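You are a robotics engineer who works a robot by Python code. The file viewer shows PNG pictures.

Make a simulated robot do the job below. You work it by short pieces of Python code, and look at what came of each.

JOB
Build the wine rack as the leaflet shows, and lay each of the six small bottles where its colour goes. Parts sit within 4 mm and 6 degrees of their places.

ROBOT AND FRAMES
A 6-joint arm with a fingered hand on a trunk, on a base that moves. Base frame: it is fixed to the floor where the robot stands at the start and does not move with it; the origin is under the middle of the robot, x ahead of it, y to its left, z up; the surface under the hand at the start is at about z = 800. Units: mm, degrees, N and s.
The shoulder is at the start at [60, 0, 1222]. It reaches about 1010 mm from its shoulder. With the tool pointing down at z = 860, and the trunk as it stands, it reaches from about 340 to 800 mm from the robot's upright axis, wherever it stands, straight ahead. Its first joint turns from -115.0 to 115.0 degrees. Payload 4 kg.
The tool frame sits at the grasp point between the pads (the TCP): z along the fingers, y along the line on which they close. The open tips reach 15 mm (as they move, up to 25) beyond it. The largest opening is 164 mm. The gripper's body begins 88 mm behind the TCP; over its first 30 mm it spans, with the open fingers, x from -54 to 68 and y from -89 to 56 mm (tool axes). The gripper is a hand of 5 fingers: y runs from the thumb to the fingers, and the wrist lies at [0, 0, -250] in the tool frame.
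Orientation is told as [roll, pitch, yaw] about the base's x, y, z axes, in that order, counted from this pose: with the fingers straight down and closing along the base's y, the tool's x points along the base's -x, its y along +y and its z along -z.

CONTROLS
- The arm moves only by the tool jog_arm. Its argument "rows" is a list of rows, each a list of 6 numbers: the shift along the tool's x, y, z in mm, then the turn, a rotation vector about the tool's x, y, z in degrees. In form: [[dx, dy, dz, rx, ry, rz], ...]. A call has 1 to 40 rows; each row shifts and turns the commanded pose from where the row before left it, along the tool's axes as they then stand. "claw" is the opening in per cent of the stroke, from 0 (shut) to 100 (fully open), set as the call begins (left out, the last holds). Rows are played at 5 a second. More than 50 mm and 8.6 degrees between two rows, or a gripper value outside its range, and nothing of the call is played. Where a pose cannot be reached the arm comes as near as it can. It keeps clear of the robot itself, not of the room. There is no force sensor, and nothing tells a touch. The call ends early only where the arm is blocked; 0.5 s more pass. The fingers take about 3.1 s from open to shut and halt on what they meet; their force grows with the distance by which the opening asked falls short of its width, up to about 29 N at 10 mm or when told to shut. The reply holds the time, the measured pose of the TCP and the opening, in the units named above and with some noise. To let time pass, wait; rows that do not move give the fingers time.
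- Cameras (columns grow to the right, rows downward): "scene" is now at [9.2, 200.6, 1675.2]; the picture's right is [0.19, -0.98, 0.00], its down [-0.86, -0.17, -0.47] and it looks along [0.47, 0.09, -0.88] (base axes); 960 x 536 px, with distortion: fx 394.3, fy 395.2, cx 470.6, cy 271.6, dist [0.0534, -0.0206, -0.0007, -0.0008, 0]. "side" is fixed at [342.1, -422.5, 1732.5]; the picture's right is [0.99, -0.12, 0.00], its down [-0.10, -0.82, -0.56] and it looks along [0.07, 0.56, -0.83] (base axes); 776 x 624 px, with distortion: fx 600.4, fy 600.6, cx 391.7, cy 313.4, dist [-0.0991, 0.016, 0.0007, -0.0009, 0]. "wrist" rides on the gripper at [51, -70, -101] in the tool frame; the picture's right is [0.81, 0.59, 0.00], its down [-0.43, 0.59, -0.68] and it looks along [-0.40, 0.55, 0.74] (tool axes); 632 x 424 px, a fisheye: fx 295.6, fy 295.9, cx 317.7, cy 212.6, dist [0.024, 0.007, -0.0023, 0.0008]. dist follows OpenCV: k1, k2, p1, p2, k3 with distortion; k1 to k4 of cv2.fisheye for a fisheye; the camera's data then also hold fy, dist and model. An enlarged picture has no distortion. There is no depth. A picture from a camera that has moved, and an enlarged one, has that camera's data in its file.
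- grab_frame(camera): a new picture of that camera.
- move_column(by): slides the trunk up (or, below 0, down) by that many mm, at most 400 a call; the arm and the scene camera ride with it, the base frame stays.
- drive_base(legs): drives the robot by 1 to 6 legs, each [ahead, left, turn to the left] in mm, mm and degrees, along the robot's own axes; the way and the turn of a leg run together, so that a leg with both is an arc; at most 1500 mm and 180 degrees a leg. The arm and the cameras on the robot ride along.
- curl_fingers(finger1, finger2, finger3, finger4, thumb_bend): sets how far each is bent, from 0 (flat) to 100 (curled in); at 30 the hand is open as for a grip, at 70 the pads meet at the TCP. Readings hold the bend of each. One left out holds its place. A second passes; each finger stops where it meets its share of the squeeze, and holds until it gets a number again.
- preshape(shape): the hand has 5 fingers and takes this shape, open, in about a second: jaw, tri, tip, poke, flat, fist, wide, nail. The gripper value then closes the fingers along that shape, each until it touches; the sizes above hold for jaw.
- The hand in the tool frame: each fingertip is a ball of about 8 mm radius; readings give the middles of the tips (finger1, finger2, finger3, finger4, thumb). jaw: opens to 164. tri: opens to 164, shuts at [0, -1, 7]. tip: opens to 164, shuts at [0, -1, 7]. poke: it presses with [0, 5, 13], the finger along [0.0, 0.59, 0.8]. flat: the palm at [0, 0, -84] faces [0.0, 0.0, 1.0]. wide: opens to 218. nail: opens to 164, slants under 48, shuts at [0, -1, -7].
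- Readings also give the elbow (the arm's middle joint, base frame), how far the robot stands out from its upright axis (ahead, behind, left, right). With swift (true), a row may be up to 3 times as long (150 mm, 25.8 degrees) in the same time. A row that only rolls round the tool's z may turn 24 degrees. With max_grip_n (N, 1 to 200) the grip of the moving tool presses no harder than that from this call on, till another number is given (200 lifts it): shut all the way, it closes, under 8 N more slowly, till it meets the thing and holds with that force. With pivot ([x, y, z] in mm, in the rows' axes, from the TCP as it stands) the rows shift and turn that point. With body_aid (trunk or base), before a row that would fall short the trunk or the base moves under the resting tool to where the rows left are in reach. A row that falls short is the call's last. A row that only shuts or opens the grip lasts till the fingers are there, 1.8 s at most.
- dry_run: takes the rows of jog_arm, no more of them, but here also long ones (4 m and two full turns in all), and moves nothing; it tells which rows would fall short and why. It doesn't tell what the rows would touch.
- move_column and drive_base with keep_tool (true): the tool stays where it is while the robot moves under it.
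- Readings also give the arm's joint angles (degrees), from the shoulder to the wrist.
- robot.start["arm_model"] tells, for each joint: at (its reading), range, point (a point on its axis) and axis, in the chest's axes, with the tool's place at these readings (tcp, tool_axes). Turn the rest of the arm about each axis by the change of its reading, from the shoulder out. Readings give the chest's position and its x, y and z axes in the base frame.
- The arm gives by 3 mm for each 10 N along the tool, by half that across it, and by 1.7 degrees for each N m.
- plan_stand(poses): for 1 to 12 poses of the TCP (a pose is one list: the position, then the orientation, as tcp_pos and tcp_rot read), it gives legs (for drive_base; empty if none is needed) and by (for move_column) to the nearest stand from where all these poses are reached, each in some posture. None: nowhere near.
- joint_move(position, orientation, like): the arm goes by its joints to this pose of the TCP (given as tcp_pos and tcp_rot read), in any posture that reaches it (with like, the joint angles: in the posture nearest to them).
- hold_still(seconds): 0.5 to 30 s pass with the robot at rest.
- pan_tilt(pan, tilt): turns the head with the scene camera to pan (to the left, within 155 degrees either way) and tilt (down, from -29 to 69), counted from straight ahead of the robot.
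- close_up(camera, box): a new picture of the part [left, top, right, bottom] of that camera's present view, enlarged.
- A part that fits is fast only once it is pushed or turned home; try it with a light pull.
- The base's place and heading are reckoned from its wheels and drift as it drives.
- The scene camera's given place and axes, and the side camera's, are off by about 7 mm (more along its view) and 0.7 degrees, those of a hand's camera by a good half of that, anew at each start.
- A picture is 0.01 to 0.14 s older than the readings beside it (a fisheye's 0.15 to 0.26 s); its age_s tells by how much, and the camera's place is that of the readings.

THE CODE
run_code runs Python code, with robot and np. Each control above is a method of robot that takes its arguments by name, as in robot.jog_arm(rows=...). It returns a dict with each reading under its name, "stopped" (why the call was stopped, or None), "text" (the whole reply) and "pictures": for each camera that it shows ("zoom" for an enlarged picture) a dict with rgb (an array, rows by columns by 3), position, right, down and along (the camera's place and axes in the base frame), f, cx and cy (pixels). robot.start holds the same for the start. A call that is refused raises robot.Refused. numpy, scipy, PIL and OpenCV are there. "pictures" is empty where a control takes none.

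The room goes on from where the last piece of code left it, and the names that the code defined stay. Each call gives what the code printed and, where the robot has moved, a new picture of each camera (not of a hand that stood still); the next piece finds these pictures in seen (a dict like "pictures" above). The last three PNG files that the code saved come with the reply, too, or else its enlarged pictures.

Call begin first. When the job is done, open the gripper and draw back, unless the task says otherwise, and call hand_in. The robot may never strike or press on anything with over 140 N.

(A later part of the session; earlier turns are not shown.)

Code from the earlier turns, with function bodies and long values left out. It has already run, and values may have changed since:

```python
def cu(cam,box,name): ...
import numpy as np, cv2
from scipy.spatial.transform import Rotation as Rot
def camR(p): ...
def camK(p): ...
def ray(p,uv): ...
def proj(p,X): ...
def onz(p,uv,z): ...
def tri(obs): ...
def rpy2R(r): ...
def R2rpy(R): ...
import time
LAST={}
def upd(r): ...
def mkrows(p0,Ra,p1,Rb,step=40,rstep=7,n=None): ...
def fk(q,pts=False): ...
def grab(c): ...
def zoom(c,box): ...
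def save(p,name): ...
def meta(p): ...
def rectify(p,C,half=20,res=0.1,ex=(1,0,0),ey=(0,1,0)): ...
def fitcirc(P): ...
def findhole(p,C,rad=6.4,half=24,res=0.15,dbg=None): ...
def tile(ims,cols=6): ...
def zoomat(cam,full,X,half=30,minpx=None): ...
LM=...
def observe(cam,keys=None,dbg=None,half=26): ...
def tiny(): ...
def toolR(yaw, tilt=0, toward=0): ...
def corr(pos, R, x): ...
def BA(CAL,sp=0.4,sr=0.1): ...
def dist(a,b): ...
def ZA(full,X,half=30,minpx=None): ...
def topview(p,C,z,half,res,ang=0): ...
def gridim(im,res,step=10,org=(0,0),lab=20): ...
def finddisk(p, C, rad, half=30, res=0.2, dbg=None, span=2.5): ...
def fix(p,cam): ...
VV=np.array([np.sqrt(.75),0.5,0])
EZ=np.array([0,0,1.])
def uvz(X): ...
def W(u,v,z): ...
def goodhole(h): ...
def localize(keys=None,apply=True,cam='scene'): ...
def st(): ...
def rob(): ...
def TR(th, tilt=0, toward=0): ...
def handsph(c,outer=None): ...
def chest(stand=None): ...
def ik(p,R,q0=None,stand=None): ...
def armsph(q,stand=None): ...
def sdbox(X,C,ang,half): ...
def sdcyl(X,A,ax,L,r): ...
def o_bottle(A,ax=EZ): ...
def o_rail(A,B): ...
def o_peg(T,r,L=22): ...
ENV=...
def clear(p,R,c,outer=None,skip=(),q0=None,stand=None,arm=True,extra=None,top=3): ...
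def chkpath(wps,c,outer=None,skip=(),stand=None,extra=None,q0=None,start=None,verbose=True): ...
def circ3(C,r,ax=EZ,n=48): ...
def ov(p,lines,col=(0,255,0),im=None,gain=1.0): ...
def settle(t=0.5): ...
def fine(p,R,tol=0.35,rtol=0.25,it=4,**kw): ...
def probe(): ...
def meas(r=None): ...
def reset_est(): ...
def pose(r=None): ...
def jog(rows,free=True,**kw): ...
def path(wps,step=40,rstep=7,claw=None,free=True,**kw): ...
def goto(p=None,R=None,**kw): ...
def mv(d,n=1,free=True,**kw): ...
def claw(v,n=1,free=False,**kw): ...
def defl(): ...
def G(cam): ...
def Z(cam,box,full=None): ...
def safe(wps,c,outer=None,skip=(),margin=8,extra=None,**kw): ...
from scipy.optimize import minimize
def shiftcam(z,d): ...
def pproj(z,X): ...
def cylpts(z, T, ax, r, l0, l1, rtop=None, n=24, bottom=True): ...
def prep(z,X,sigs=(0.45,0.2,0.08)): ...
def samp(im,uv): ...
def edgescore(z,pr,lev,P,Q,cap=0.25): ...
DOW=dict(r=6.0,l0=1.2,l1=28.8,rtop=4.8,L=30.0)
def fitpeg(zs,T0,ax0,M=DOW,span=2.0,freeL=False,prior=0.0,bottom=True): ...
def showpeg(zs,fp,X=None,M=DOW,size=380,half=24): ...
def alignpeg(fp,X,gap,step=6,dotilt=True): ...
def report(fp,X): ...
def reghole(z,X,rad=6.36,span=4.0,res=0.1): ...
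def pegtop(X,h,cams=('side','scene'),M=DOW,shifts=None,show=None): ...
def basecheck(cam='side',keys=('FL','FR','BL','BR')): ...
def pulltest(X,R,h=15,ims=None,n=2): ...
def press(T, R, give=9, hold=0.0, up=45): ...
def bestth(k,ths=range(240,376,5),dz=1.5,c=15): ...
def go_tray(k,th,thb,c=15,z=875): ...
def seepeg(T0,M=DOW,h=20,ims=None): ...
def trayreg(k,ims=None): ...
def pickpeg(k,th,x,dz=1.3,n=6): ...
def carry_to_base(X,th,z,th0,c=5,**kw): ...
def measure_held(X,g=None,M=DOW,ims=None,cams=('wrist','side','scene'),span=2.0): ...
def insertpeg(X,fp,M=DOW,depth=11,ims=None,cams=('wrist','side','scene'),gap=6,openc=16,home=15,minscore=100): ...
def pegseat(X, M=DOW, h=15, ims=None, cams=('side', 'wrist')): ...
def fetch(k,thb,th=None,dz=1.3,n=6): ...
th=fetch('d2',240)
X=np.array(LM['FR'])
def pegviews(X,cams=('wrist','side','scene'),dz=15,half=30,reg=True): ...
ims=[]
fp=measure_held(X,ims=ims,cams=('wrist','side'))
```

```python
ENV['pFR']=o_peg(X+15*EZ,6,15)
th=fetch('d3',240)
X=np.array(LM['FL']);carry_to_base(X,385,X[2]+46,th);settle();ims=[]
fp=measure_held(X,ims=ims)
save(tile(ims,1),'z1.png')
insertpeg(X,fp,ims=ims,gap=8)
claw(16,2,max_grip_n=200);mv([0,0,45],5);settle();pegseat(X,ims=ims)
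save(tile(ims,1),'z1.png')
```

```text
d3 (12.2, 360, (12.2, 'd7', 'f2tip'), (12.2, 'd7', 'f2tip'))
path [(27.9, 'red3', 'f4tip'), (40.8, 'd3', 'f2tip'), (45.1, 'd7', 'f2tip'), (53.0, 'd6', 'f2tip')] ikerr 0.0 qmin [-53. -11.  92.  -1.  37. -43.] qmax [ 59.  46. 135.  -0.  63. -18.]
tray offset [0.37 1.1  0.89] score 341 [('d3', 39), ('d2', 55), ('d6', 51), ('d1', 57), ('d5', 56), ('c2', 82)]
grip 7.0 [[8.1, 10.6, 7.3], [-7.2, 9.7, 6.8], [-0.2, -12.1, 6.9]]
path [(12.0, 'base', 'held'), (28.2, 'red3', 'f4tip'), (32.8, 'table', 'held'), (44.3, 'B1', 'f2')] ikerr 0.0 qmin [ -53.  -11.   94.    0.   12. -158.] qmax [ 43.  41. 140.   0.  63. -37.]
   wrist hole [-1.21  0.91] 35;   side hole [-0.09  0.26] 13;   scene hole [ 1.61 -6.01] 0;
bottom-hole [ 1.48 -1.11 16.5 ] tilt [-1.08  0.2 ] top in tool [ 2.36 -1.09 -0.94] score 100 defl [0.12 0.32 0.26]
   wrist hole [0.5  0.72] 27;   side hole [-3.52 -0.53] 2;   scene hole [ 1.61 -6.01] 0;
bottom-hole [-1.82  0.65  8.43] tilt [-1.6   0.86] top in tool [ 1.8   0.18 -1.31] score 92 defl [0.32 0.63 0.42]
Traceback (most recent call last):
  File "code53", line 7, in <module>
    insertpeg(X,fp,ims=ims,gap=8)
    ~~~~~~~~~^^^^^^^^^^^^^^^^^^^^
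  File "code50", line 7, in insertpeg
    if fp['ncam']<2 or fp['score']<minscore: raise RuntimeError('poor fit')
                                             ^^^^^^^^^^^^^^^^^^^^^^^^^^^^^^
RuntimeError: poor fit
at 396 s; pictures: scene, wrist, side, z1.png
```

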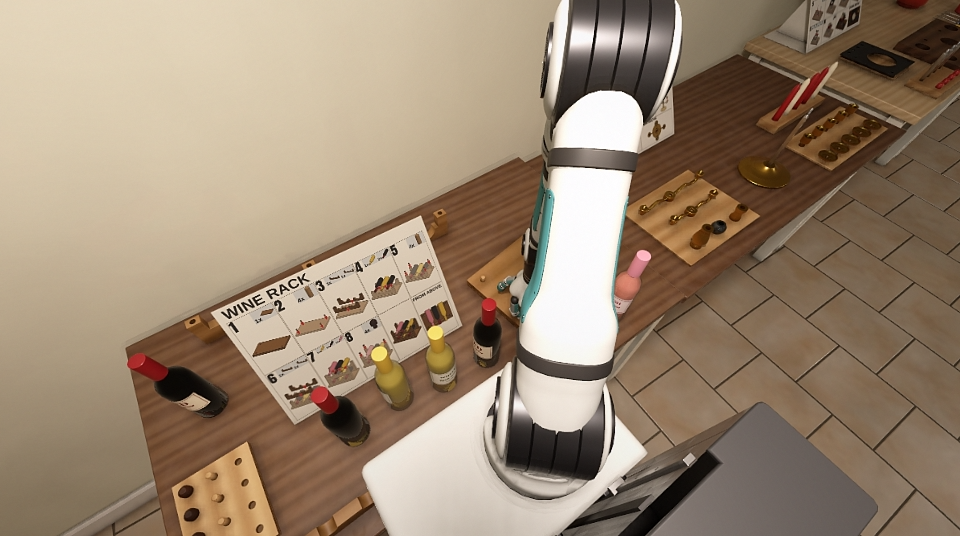

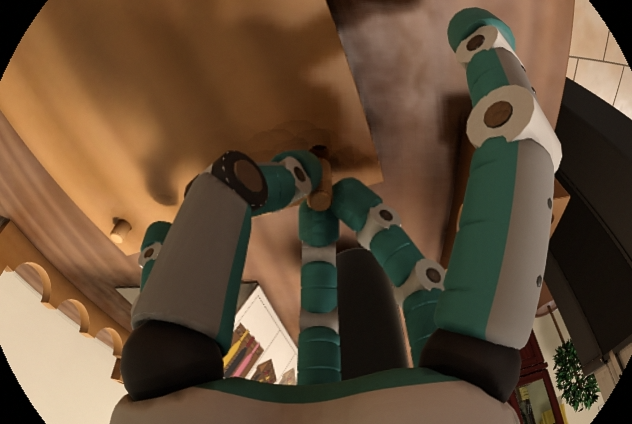

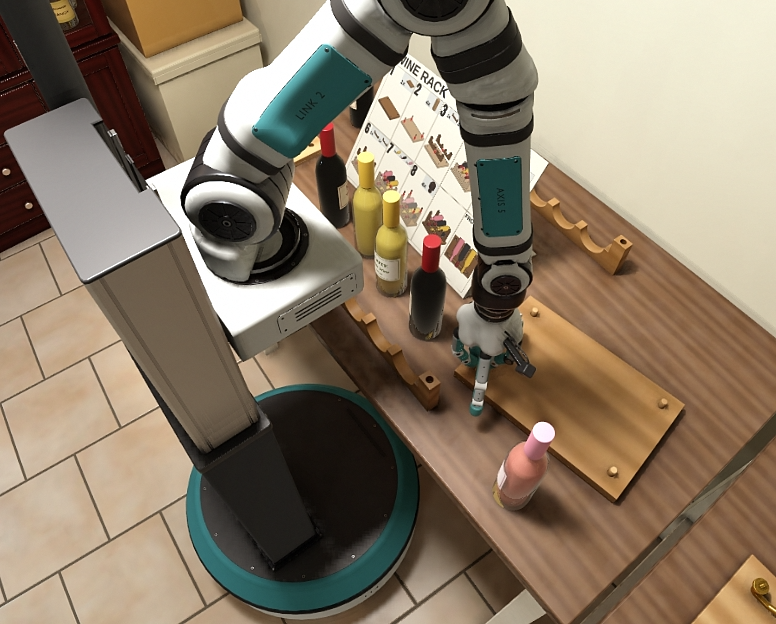

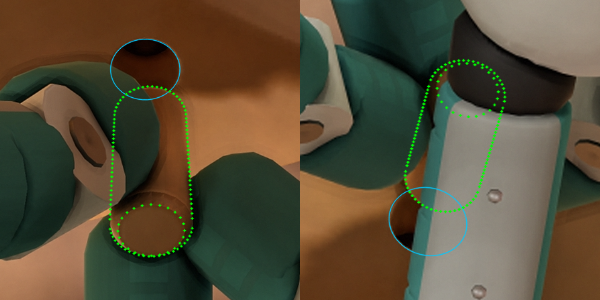

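```python
p,R=pose();safe([(X+[0,0,44],TR(36.5))],5,135,extra=[[0,0,26,8]],margin=5,step=5,rstep=3);settle();st();ims=[]
fp=measure_held(X,ims=ims,cams=('wrist','side'))
save(tile(ims,1),'z1.png')
```

```text
path [(6.9, 'base', 'held'), (27.7, 'table', 'held'), (40.3, 'B1', 'f2'), (41.7, 'pBL', 'f4tip')] ikerr 0.0 qmin [  42.   31.  137.   -1.   11. -169.] qmax [  43.   32.  137.   -0.   11. -162.]
t 397.5 tcp [552.11  54.05 864.74] uvz [229.24 505.17 864.74] rpy [ 0.01  0.   66.51] w 7.3 J [42.8, 31.3, 0.0, 137.1, 0.5, 11.6, -170.0]
   wrist hole [0.46 0.44] 33;   side hole [-0.1   0.27] 35;
bottom-hole [-0.04 -1.22 13.49] tilt [1. 0.] top in tool [ 0.73  1.09 -0.23] score 148 defl [-0.54  0.23 -0.14]
at 397 s; pictures: scene, wrist, side, z1.png
```

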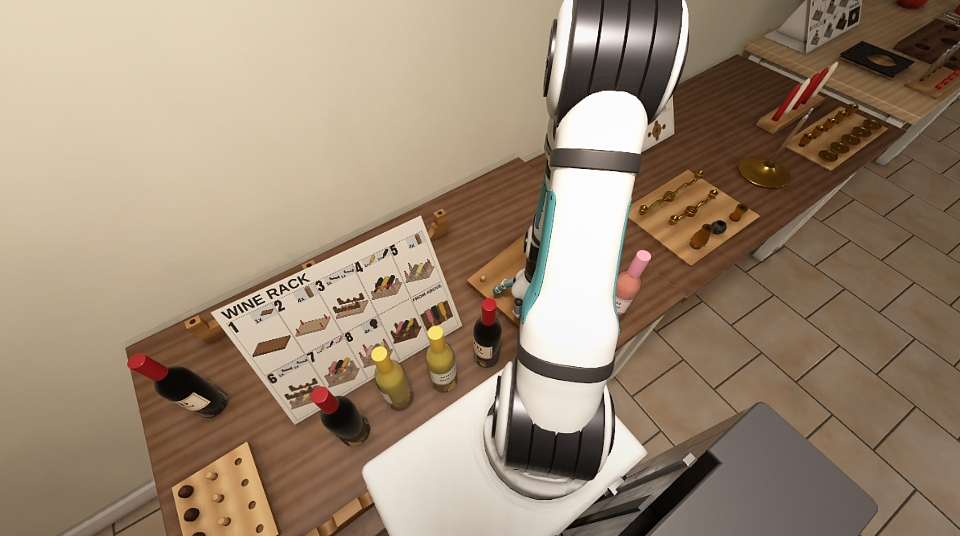

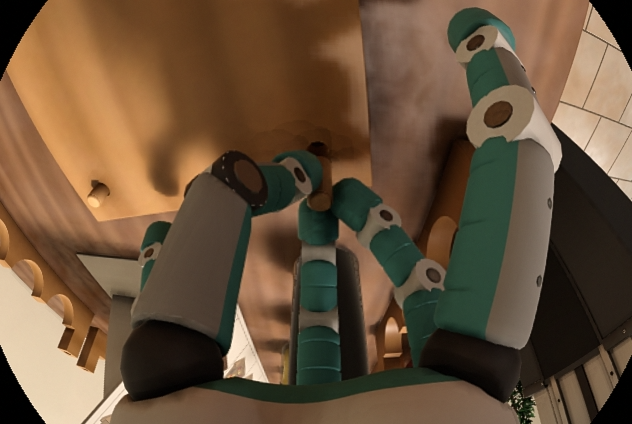

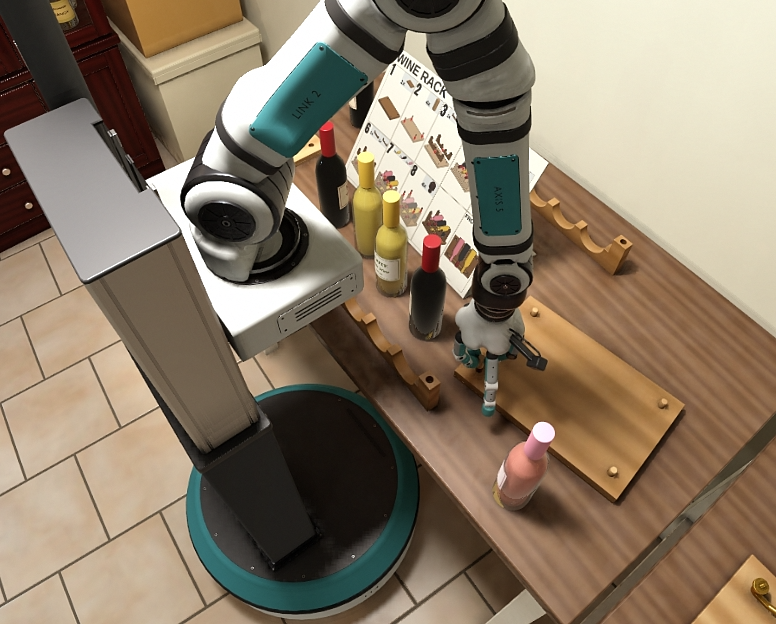

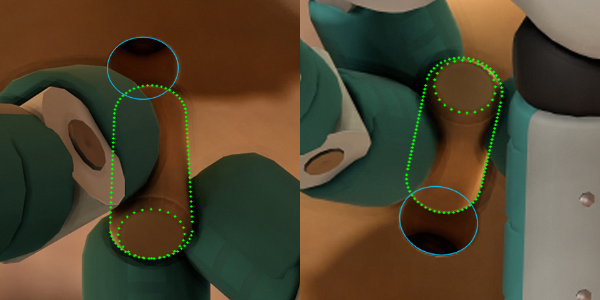

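```python
def insertpeg(X,fp,M=DOW,depth=11,ims=None,cams=('wrist','side'),gap=8,minscore=100,tiltgain=1.0,tol=0.8):
    for it in range(5):
        tilt=np.degrees(np.linalg.norm(fp['ax'][:2]))
        if it>0: fp=dict(fp,B=fp['B']*0.7+0.3*(X+gap*EZ))
        g=alignpeg(fp,X,gap,step=4,dotilt=tiltgain*(1.0 if tilt>1.5 else 0.0));fp=measure_held(X,g,M,ims,cams)
        off=np.linalg.norm((fp['B']-X)[:2]);tilt=np.degrees(np.linalg.norm(fp['ax'][:2]))
        if fp['ncam']<2 or fp['score']<minscore: raise RuntimeError('poor fit')
        if off<tol and tilt<2.2: break
    else: raise RuntimeError('not aligned')
    d=X-fp['B'];mv([d[0]*0.6,d[1]*0.6,d[2]+1.5],3,free=False);mv([0,0,-1.5-depth],8,free=False);settle()
    e=defl();print('defl',e)
    if e[2]>2.5: raise RuntimeError('blocked')
ims=[];insertpeg(X,fp,ims=ims,tiltgain=0)
claw(16,2,max_grip_n=200);mv([0,0,45],5);settle();ENV['pFL']=o_peg(X+15*EZ,6,15)
safe([(X+[0,0,290],TR(20)),(W(120,600,1150),TR(340))],16,135);settle()
ims=[]
for k in ['FL','BL','FR','BR']: pegseat(np.array(LM[k]),ims=ims,cams=('side',))
save(tile(ims,4),'z1.png')
```

```text
wrist hole [-0.05  0.33] 25;   side hole [-0.12  0.25] 32;
bottom-hole [-0.27  0.53  7.97] tilt [0.11 1.07] top in tool [ 1.11  0.95 -0.39] score 142 defl [-0.47  0.81 -0.66]
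defl [-0.19  1.09 -0.89]
path [(41.9, 'red2', 'f3'), (55.6, 'B1', 'f2'), (57.4, 'pFL', 'f2tip'), (58.3, 'rose', 'f1tip')] ikerr 0.0 qmin [  19.   -9.  128.   -0.   18. -167.] qmax [ 43.  23. 140.  -0.  59. -89.]
at 410 s; pictures: scene, wrist, side, z1.png
```

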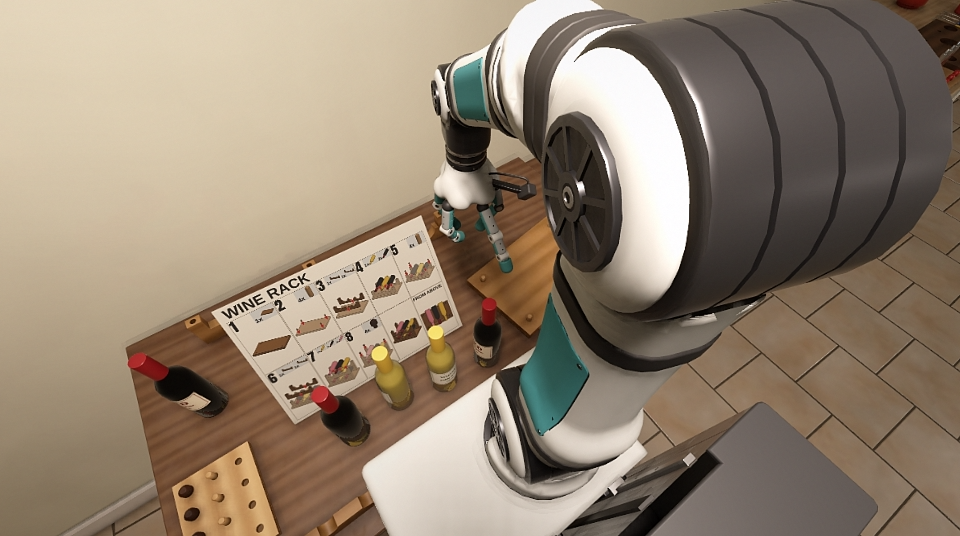

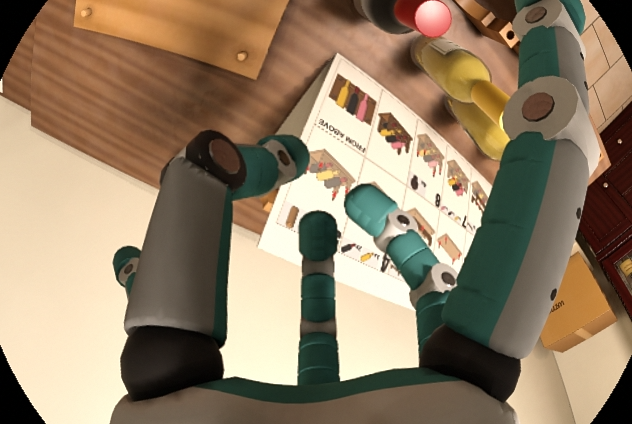

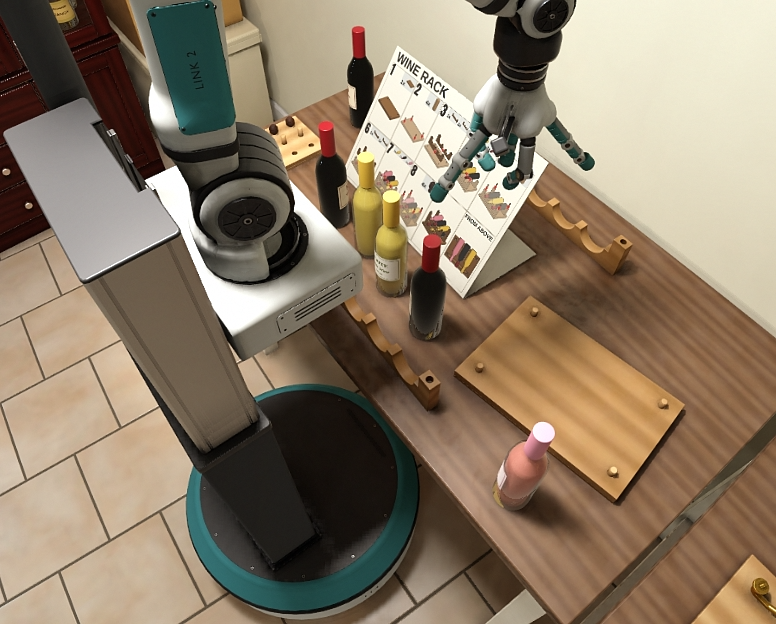

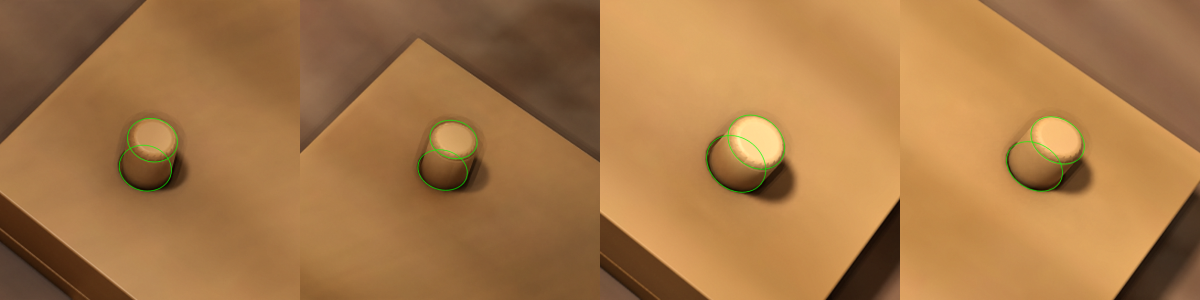

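```python
def drive_to(u,v,h=0,via=None):
    (u0,v0),h0=rob();a=np.radians(h0);du,dv=u-u0,v-v0
    ahead=-np.sin(a)*du+np.cos(a)*dv;left=-np.cos(a)*du-np.sin(a)*dv
    legs=[[float(ahead),float(left),0]]
    if abs(h-h0)>1.5: legs.append([0,0,float(h-h0)])
    r=upd(robot.drive_base(legs=legs));settle();reset_est();print('robot',rob(),r['stopped'])
def look(X):
    cp,cR=chest();hp=cp+cR@[-70,185,455];d=cR.T@(np.array(X)-hp)
    upd(robot.pan_tilt(pan=float(np.degrees(np.arctan2(d[1],d[0]))),tilt=float(min(68,np.degrees(np.arctan2(-d[2],np.hypot(d[0],d[1])))))));settle()
for k in ['FL','BL','FR','BR']: LM['_'+k]=LM.pop(k)
BH={k:np.array(LM.pop('_'+k)) for k in ['FL','BL','FR','BR']}
drive_to(100,0);look(W(0,550,850));localize();print(rob());st();tiny()
```

```text
robot (array([101.46,  -1.32]), np.float64(-0.5811880378206702)) None
localize ['B1L', 'B1R', 'N1L', 'N1R', 'B2R', 'N2L'] shift [0.61 2.96] rot 0.093 res [0.22 0.38 0.69 0.29 0.92 1.44]
(array([100.02,   1.04]), np.float64(-0.3882597355666242))
t 414.1 tcp [ 458.52   12.   1148.4 ] uvz [ 218.87  403.09 1148.4 ] rpy [-0.2  -0.1   9.81] w 27.6 J [19.1, -7.1, 0.0, 128.6, -0.1, 58.4, -89.1]
at 414 s; pictures: scene, wrist, side, t.png
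```

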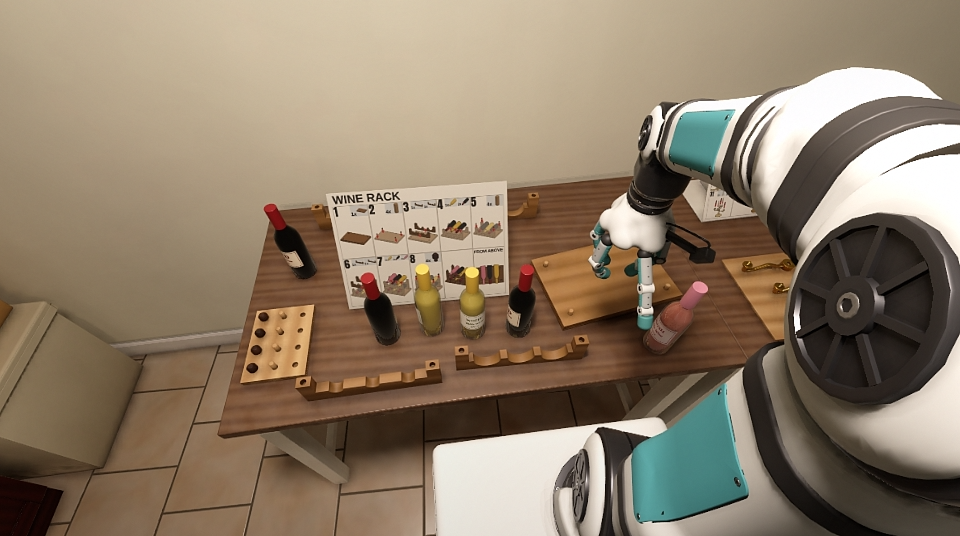

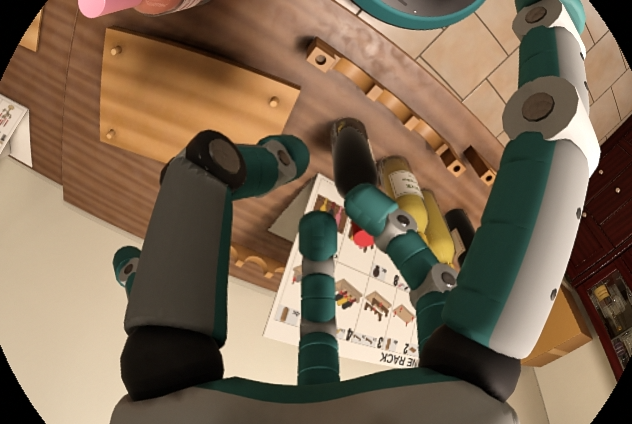

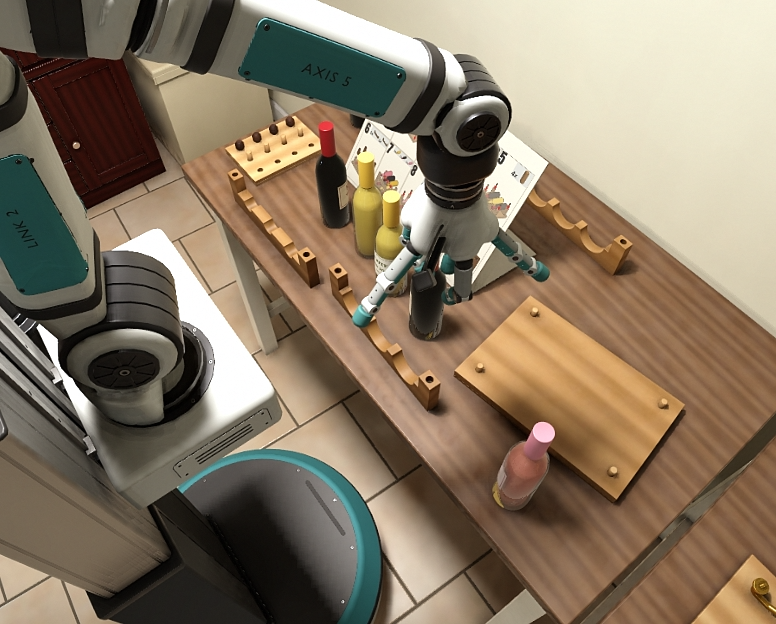

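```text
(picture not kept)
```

```python
localize(keys=['B1L','B1R','N1L','N1R','B2R'])
lib11=r'''
def railedges(kind):
    rn=31.3 if kind=='B' else 15.2;E=[];hy=10.9
    def seg(a,b,n1,n2,sp=1.5):
        a=np.array(a,float);b=np.array(b,float);L=np.linalg.norm(b-a);n=max(2,int(L/sp))
        for t in np.linspace(1/L,1-1/L,n): E.append((a+(b-a)*t,(b-a)/L,n1,n2))
    X_,Y_,Z_=np.eye(3)
    for sx in(-1,1):
        for sy in(-1,1):
            seg([sx*120.2,sy*hy,80],[sx*149.8,sy*hy,80],Z_,sy*Y_)
            seg([sx*149.8,sy*hy,0],[sx*149.8,sy*hy,80],sx*X_,sy*Y_,2.5)
            seg([sx*120.2,sy*hy,43],[sx*120.2,sy*hy,80],-sx*X_,sy*Y_,2.5)
        seg([sx*149.8,-hy,80],[sx*149.8,hy,80],Z_,sx*X_);seg([sx*120.2,-hy,80],[sx*120.2,hy,80],Z_,-sx*X_)
        seg([sx*149.8,-hy,0],[sx*149.8,hy,0],-Z_,sx*X_)
        for a in np.linspace(0,2*np.pi,48,endpoint=False): E.append((np.array([sx*135.1+6.4*np.cos(a),6.4*np.sin(a),80]),np.array([-np.sin(a),np.cos(a),0]),Z_,Z_))
    xs=[-120.2,-78-rn,-78+rn,-rn,rn,78-rn,78+rn,120.2]
    for sy in(-1,1):
        seg([-149.8,sy*hy,0],[149.8,sy*hy,0],-Z_,sy*Y_,2.5)
        for i in range(0,8,2): seg([xs[i],sy*hy,43],[xs[i+1],sy*hy,43],Z_,sy*Y_,2.5)
        for c in(-78,0,78):
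            for a in np.linspace(0.15,np.pi-0.15,int(rn)): E.append((np.array([c+rn*np.cos(a),sy*hy,43-rn*np.sin(a)]),np.array([-np.sin(a),0,-np.cos(a)]),sy*Y_,sy*Y_))
    for x in xs[1:-1]: seg([x,-hy,43],[x,hy,43],Z_,Z_,2.5)
    return [np.array([e[i] for e in E]) for i in range(4)]
RE={k:railedges(k) for k in 'BN'}
def railpose(A,B):
    A=np.array(A,float);B=np.array(B,float);ex=(B-A);ex[2]=0;ex/=np.linalg.norm(ex)
    return (A+B)/2-80*EZ,np.array([ex,np.cross(EZ,ex),EZ]).T
def prep2(z,X,sigs):
    g,w=prep(z,X,sigs);return g,cv2.dilate(w,np.ones((7,7),np.uint8))
def fitmodel(zs,E,C,Rr,sigs=(1.6,0.7,0.3,0.12),lever=(60,135,135),ntry=1,prior=None,mask=True,cap=0.3):
    D=[]
    for z in zs:
        P=E[0]@Rr.T+C;v=z['position']-P;v/=np.linalg.norm(v,axis=1)[:,None]
        vis=(((E[2]@Rr.T)*v).sum(1)>0.05)|(((E[3]@Rr.T)*v).sum(1)>0.05);uv=pproj(z,P);H,Wd=z['rgb'].shape[:2]
        vis&=(uv[:,0]>25)&(uv[:,0]<Wd-25)&(uv[:,1]>25)&(uv[:,1]<H-25)&((-v)@z['along']>0.2)
        if vis.sum()<10: continue
        D.append((z,prep2(z,P[vis].mean(0),sigs),E[0][vis],E[1][vis]))
    lever=np.array(lever,float);piv=np.array([0,0,40.])
    def un(x):
        R2=Rr@Rot.from_rotvec(x[3:]/lever).as_matrix();return C+Rr@(x[:3]+piv)-R2@piv,R2
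    def f(x,lev,det=False):
        c,R2=un(x);s=[]
        for z,pr,P0,T0 in D:
            P=P0@R2.T+c;a=pproj(z,P);t=pproj(z,P+T0@R2.T)-a;t/=np.linalg.norm(t,axis=1)[:,None]+1e-9
            gx,gy=pr[0][lev];g=np.linalg.norm(samp(gx,a)*t[:,1:]-samp(gy,a)*t[:,:1],axis=1)
            s.append((np.tanh(g/cap)*(samp(pr[1],a) if mask else 1)).sum())
        if det: return [(d[0]['cam'],int(a),len(d[2])) for a,d in zip(s,D)]
        return -sum(s)+(0 if prior is None else ((x/prior)**2).sum())
    rng=np.random.default_rng(0);best=[]
    for k in range(ntry):
        x=rng.normal(0,2,6)*(k>0)
        for lev in range(len(sigs)):
            for rep in range(2 if lev in(0,len(sigs)-1) else 1):
                x=minimize(f,x,args=(lev,),method='Nelder-Mead',options=dict(initial_simplex=np.vstack([x,x+np.eye(6)*sigs[lev]*1.5]),xatol=0.02,fatol=0.05,maxfev=400)).x
        best.append((f(x,len(sigs)-1),tuple(x)))
    s,x=min(best);x=np.array(x);c,R2=un(x)
    return dict(C=c,R=R2,score=f(x,len(sigs)-1,True),D=D,alt=[round(-b[0]) for b in best])
def showmodel(fm,size=380):
    out=[]
    for z,pr,P0,T0 in fm['D']:
        im=np.clip(z['rgb']*1.3,0,255).astype(np.uint8)
        for u in pproj(z,P0@fm['R'].T+fm['C']): cv2.circle(im,(int(round(u[0]*16)),int(round(u[1]*16))),20,(0,255,0),-1,cv2.LINE_AA,4)
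        H,Wd=im.shape[:2];s=min(H,Wd);out.append(cv2.resize(im[(H-s)//2:(H+s)//2,(Wd-s)//2:(Wd+s)//2],(size,size),interpolation=cv2.INTER_AREA))
    return np.hstack(out)
def railviews(C,Rr,cams=('side',),xs=(-120,120)):
    zs=[]
    for cam in cams:
        f=G(cam)
        for x in xs:
            z=ZA(f,C+Rr@[x,0,45],62,minpx=8)
            if z is not None: zs.append(z)
    return zs
def railerr(fm,C,Rr):
    e=[Rr.T@(fm['C']+fm['R']@[x,0,0]-C)-[x,0,0] for x in(-135,135)]
    rv=np.degrees(Rot.from_matrix(Rr.T@fm['R']).as_rotvec())
    print('L',e[0],'R',e[1],'roll,pitch,yaw',rv,fm['score'],fm['alt']);return e,rv
'''
open('lib11.py','w').write(lib11); exec(lib11)
ims=[]
for k in ['B1','N1']:
    C,Rr=railpose(LM[k+'L'],LM[k+'R'])
    for cams in [('side',),('scene',),('side','scene')]:
        t=time.time();zs=railviews(C,Rr,cams);fm=fitmodel(zs,RE[k[0]],C+[1.5,-1,1],Rr);railerr(fm,C,Rr)
    ims.append(showmodel(fm,330));print(time.time()-t)
save(tile(ims,1),'z1.png')
```

```text
localize ['B1L', 'B1R', 'N1L', 'N1R', 'B2R'] shift [-0.2  0.2] rot 0.092 res [0.03 0.05 0.07 0.04 0.08]
L [-0.25  0.01 -0.62] R [-0.25  0.08 -0.88] roll,pitch,yaw [0.   0.06 0.02] [('side', 221, 252), ('side', 299, 339)] [521]
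L [-0.11 -0.38  0.34] R [-0.11 -0.35  0.25] roll,pitch,yaw [-0.14  0.02  0.01] [('scene', 266, 297), ('scene', 277, 309)] [545]
L [ 0.   -0.12 -0.23] R [ 0.   -0.14 -0.21] roll,pitch,yaw [-0.06 -0.   -0.  ] [('side', 221, 252), ('side', 295, 339), ('scene', 264, 297), ('scene', 274, 309)] [1057]
8.75843071937561
L [ 3.24 -1.18  2.7 ] R [ 3.24 -1.48  3.59] roll,pitch,yaw [-0.09 -0.19 -0.06] [('side', 243, 279), ('side', 327, 366)] [572]
L [ 0.51 -0.85  0.94] R [ 0.51 -0.97  1.62] roll,pitch,yaw [-0.18 -0.14 -0.02] [('scene', 260, 297), ('scene', 271, 303)] [533]
L [ 0.17 -0.41  0.  ] R [ 0.17 -0.26  0.01] roll,pitch,yaw [-0.19 -0.    0.03] [('side', 240, 279), ('side', 324, 366), ('scene', 255, 297), ('scene', 268, 303)] [1089]
6.560503244400024
at 414 s; pictures: z1.png
```

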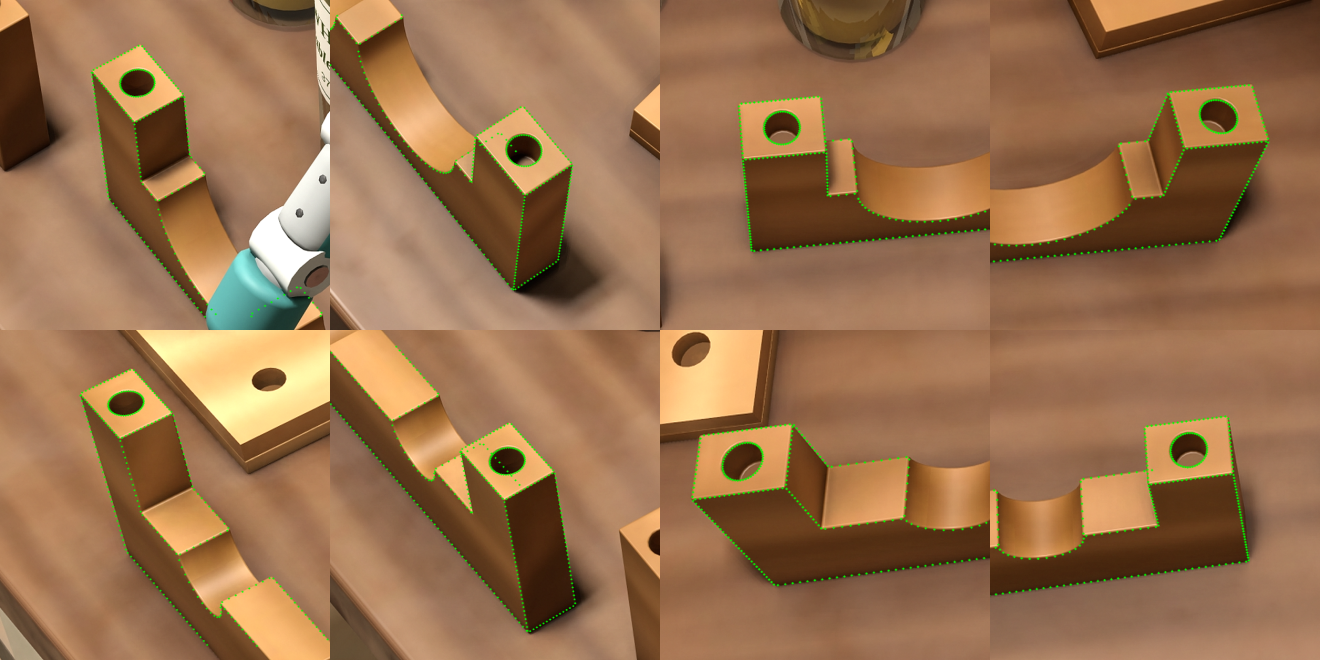

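```python
def railgrasp(C,Rr,x,ztip,lean=0,flip=False,yoff=2.3):
    # thumb on the rail's -y side (flip: +y side)
    s=-1 if flip else 1
    Rt=Rr@np.diag([-s,s,-1.]);Rt=Rot.from_rotvec(Rr[:,0]*np.radians(lean)).as_matrix()@Rt
    return C+Rr@[x,s*yoff,ztip]-Rt[:,2]*6.5,Rt
C,Rr=railpose(LM['B1L'],LM['B1R'])
pg,Rg=railgrasp(C,Rr,-39,16.5,lean=4);print(uvz(pg),uvz(Rg[:,2]))
for cl,ou in [(22,135),(22,100),(15,100)]: print(clear(pg,Rg,cl,ou,top=5))
wps=[(W(60,400,1130),TR(290)),(pg+[0,0,280]-VV*15,Rg),(pg+[0,0,150]-VV*12,Rg),(pg+[0,0,50]-VV*4,Rg)]
safe(wps,22,135,margin=5,claw=22,step=25);settle()
def wristreg(kind,C,Rr,xs,ims=None):
    zs=railviews(C,Rr,('wrist',),xs);fm=fitmodel(zs,RE[kind],C,Rr,prior=np.array([5,5,5,0.3,0.5,0.5]),ntry=3);e,rv=railerr(fm,C,Rr)
    if ims is not None: ims.append(showmodel(fm,400))
    return fm
ims=[];fm=wristreg('B',C,Rr,(-120,-39,60),ims);save(tile(ims,1),'z1.png')
```

```text
[ 41.19 409.61 823.58] [ 0.    0.07 -1.  ]
([(3.3, 'B1', 'f2tip'), (5.1, 'red2', 'f3'), (5.8, 'table', 'thtip'), (14.9, 'wh2', 'f2'), (25.0, 'N1', 'f1tip')], array([-10.5 ,  39.36,   0.  , 134.59, -21.69,   2.35,  33.73]), 1.2532691554321669e-08)
([(3.3, 'B1', 'f2tip'), (5.1, 'red2', 'f3'), (5.7, 'table', 'f1tip'), (14.9, 'wh2', 'f2'), (51.9, 'N1', 'f1tip')], array([-10.5 ,  39.36,   0.  , 134.59, -21.69,   2.35,  33.73]), 1.2532691554321669e-08)
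([(-2.1, 'B1', 'thtip'), (5.7, 'table', 'f1tip'), (9.5, 'red2', 'f3'), (19.4, 'wh2', 'f2'), (51.9, 'N1', 'f1tip')], array([-10.5 ,  39.36,   0.  , 134.59, -21.69,   2.35,  33.73]), 1.2532691554321669e-08)
path [(8.8, 'red2', 'f3'), (16.9, 'B1', 'f2tip'), (18.4, 'wh2', 'f2'), (25.1, 'N1', 'f1tip')] ikerr 0.0 qmin [-11.  -9. 130.  -6.   8. -78.] qmax [ 15.  30. 142.  -0.  58.  18.]
L [1.66 0.02 1.  ] R [ 1.66 -0.96  1.17] roll,pitch,yaw [-0.18 -0.04 -0.21] [('wrist', 138, 238), ('wrist', 79, 200), ('wrist', 23, 329)] [240, 240, 144]
at 420 s; pictures: scene, wrist, side, z1.png
```

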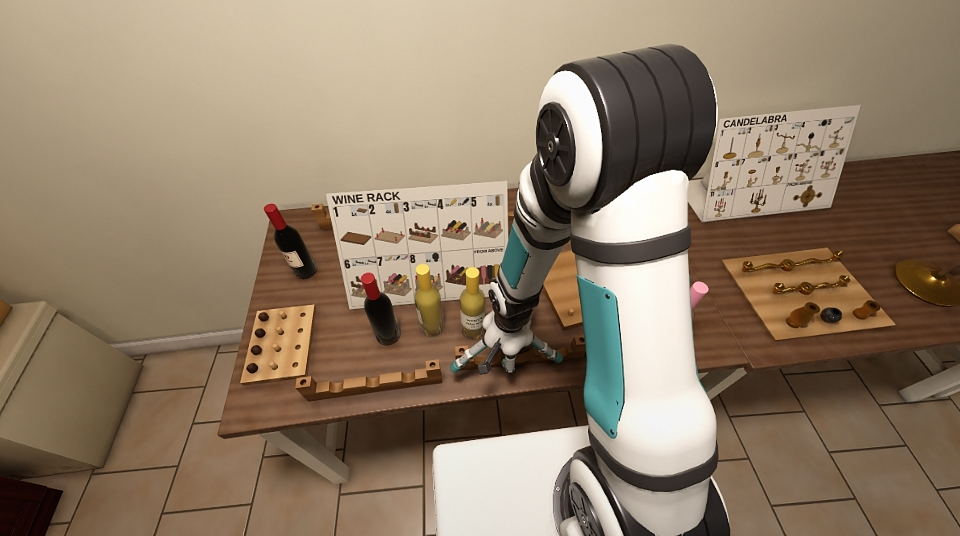

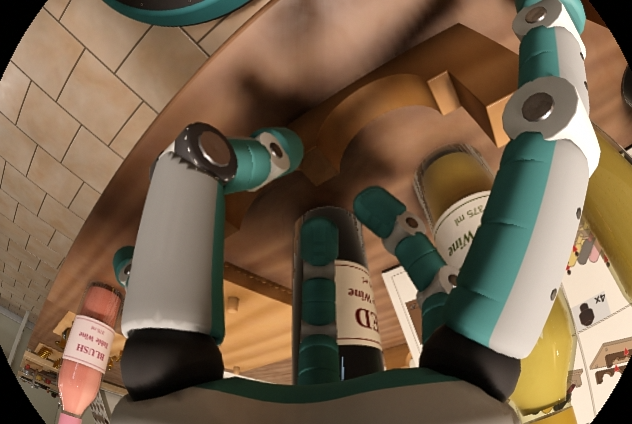

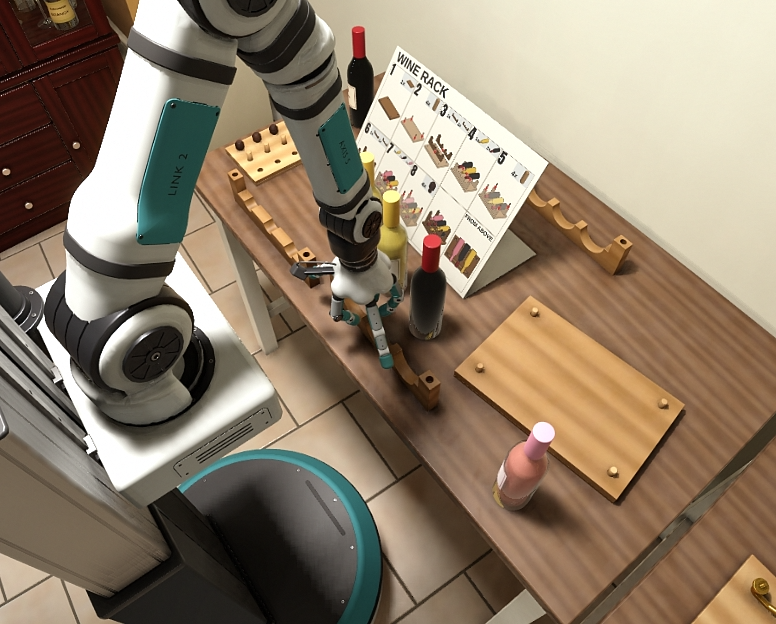

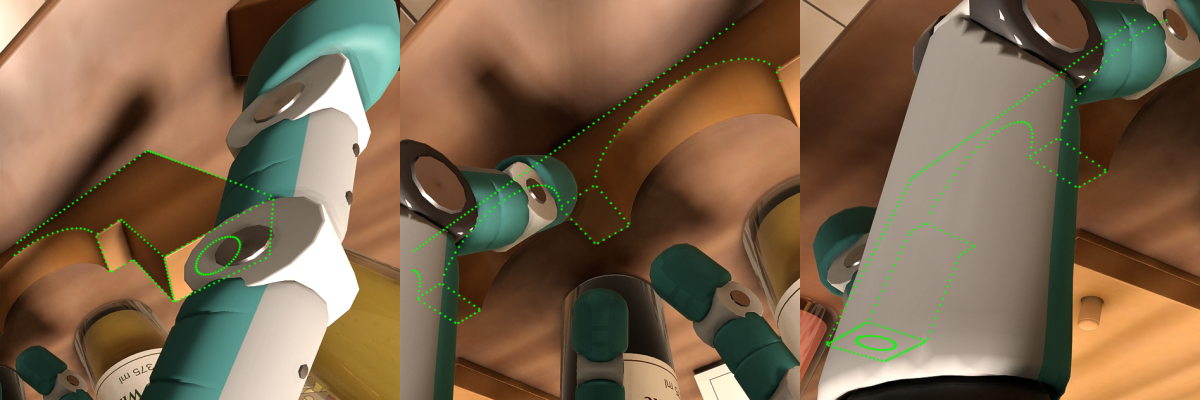

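```python
off=(fm['C']+fm['R']@[-39,0,16])-(C+Rr@[-39,0,16]);print(uvz(off))
goto(pg+off+[0,0,38],Rg,step=6);goto(pg+off,Rg,step=4);settle();print(defl());st()
claw(0,6,max_grip_n=20);print(LAST['grip_width'],LAST['fingertips'],defl())
p0,R0g=pose()
zs=railviews(C,Rr,('side','scene'));fm=fitmodel(zs,RE['B'],C,Rr);railerr(fm,C,Rr)
mv([0,0,15],5,free=False);settle()
zs=railviews(C+15*EZ,Rr,('side','scene'));fm=fitmodel(zs,RE['B'],C+15*EZ,Rr,ntry=3);railerr(fm,C+15*EZ,Rr);print(LAST['fingertips'],defl())
save(showmodel(fm,330),'z1.png')
```

```text
[ 1.64 -0.32  1.06]
[-1.   -0.36  0.05]
t 423.9 tcp [375.6  167.78 824.65] uvz [ 42.5  409.17 824.65] rpy [  4.     0.   -61.62] w 36.9 J [-10.1, 38.7, 0.0, 135.2, -17.7, 2.3, 29.2]
22.7 [[90.1, -29.1, 5.0], [8.1, 14.7, 5.1], [-9.5, 14.6, 5.0], [-98.0, -30.7, 1.4], [0.3, -18.0, 5.8]] [-1.09 -0.31 -0.25]
L [-0.04  0.57  0.48] R [-0.04 -0.01  0.57] roll,pitch,yaw [ 3.82 -0.02 -0.12] [('side', 94, 252), ('side', 211, 337), ('scene', 180, 299), ('scene', 58, 308)] [545]
L [-0.13 -0.33  7.73] R [ -0.9   -1.02 -12.72] roll,pitch,yaw [ 4.8   4.34 -0.33] [('side', 92, 252), ('side', 223, 337), ('scene', 176, 299), ('scene', 75, 308)] [567, 567, 567]
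[[88.8, -29.4, 4.7], [9.3, 13.1, 5.2], [-9.8, 12.9, 5.3], [-98.0, -30.7, 1.4], [-0.4, -18.2, 7.8]] [-0.47 -0.43  0.35]
at 428 s; pictures: scene, wrist, side, z1.png
```

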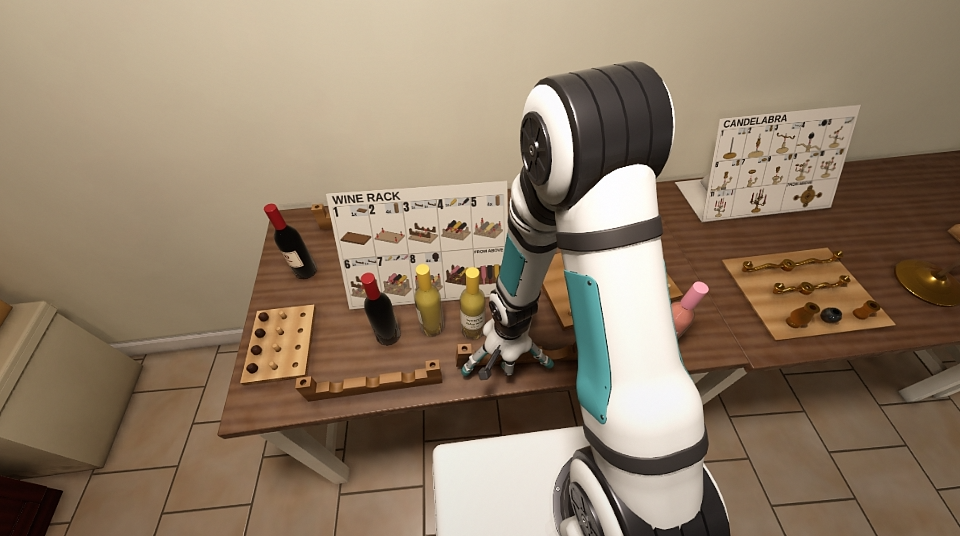

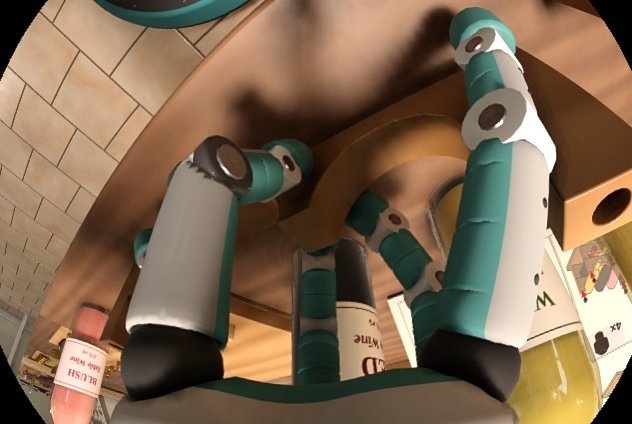

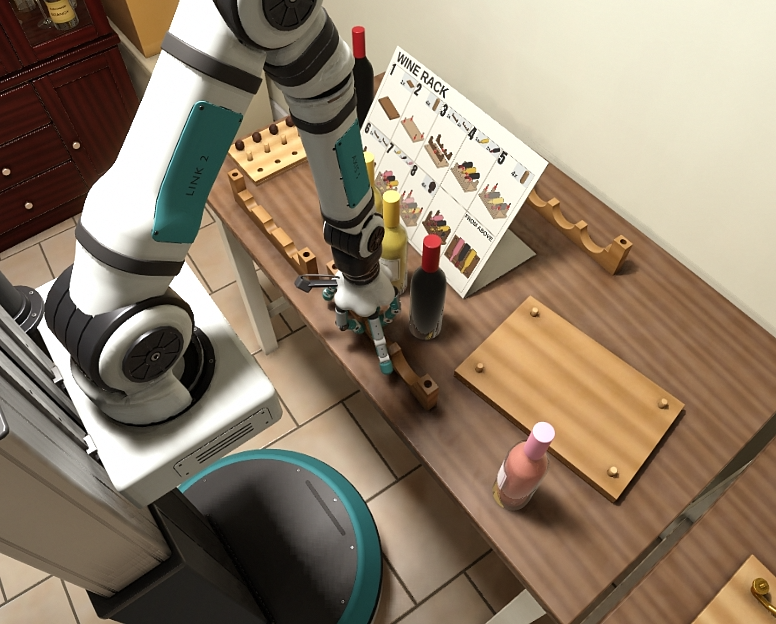

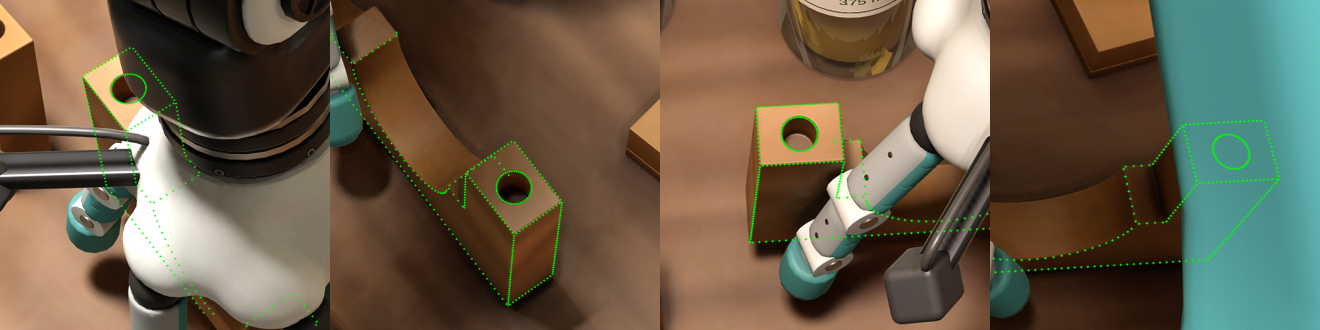

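```python
p,R=pose();Rz=Rot.from_rotvec(-Rr[:,0]*np.radians(4.5)).as_matrix()@R
tip=p+R[:,2]*6.5-VV*14
goto(tip-Rz[:,2]*6.5+[0,0,2],Rz,step=3,rstep=1,free=False);settle()
C2=C-VV*14
zs=railviews(C2+10*EZ,Rr,('side','scene'));R2=Rr@Rot.from_rotvec([0,np.radians(5),0]).as_matrix()
fm=fitmodel(zs,RE['B'],C2+13*EZ,R2,ntry=4);e,rv=railerr(fm,C2,Rr)
zg=(fm['C']+fm['R']@[-39,0,0])[2]-800.5;print('height at grasp',zg)
mv([0,0,-zg-1.0],8,free=False);settle();print(defl())
zs=railviews(C2,Rr,('side','scene'));fm=fitmodel(zs,RE['B'],C2,Rr,ntry=4);e,rv=railerr(fm,C2,Rr)
save(showmodel(fm,300),'z1.png')
```

```text
L [-0.46 -2.58 26.29] R [-1.62 -1.31  1.31] roll,pitch,yaw [-0.55  5.31  0.29] [('side', 125, 259), ('side', 233, 342), ('scene', 212, 344), ('scene', 72, 309)] [645, 644, 644, 644]
height at grasp 17.504219420745244
[-0.45 -0.56  0.84]
L [ 0.95 -2.26 -0.38] R [ 0.95 -2.41 -0.24] roll,pitch,yaw [-0.19 -0.03 -0.03] [('side', 114, 252), ('side', 220, 339), ('scene', 182, 299), ('scene', 53, 308)] [571, 571, 571, 571]
at 433 s; pictures: scene, wrist, side, z1.png
```

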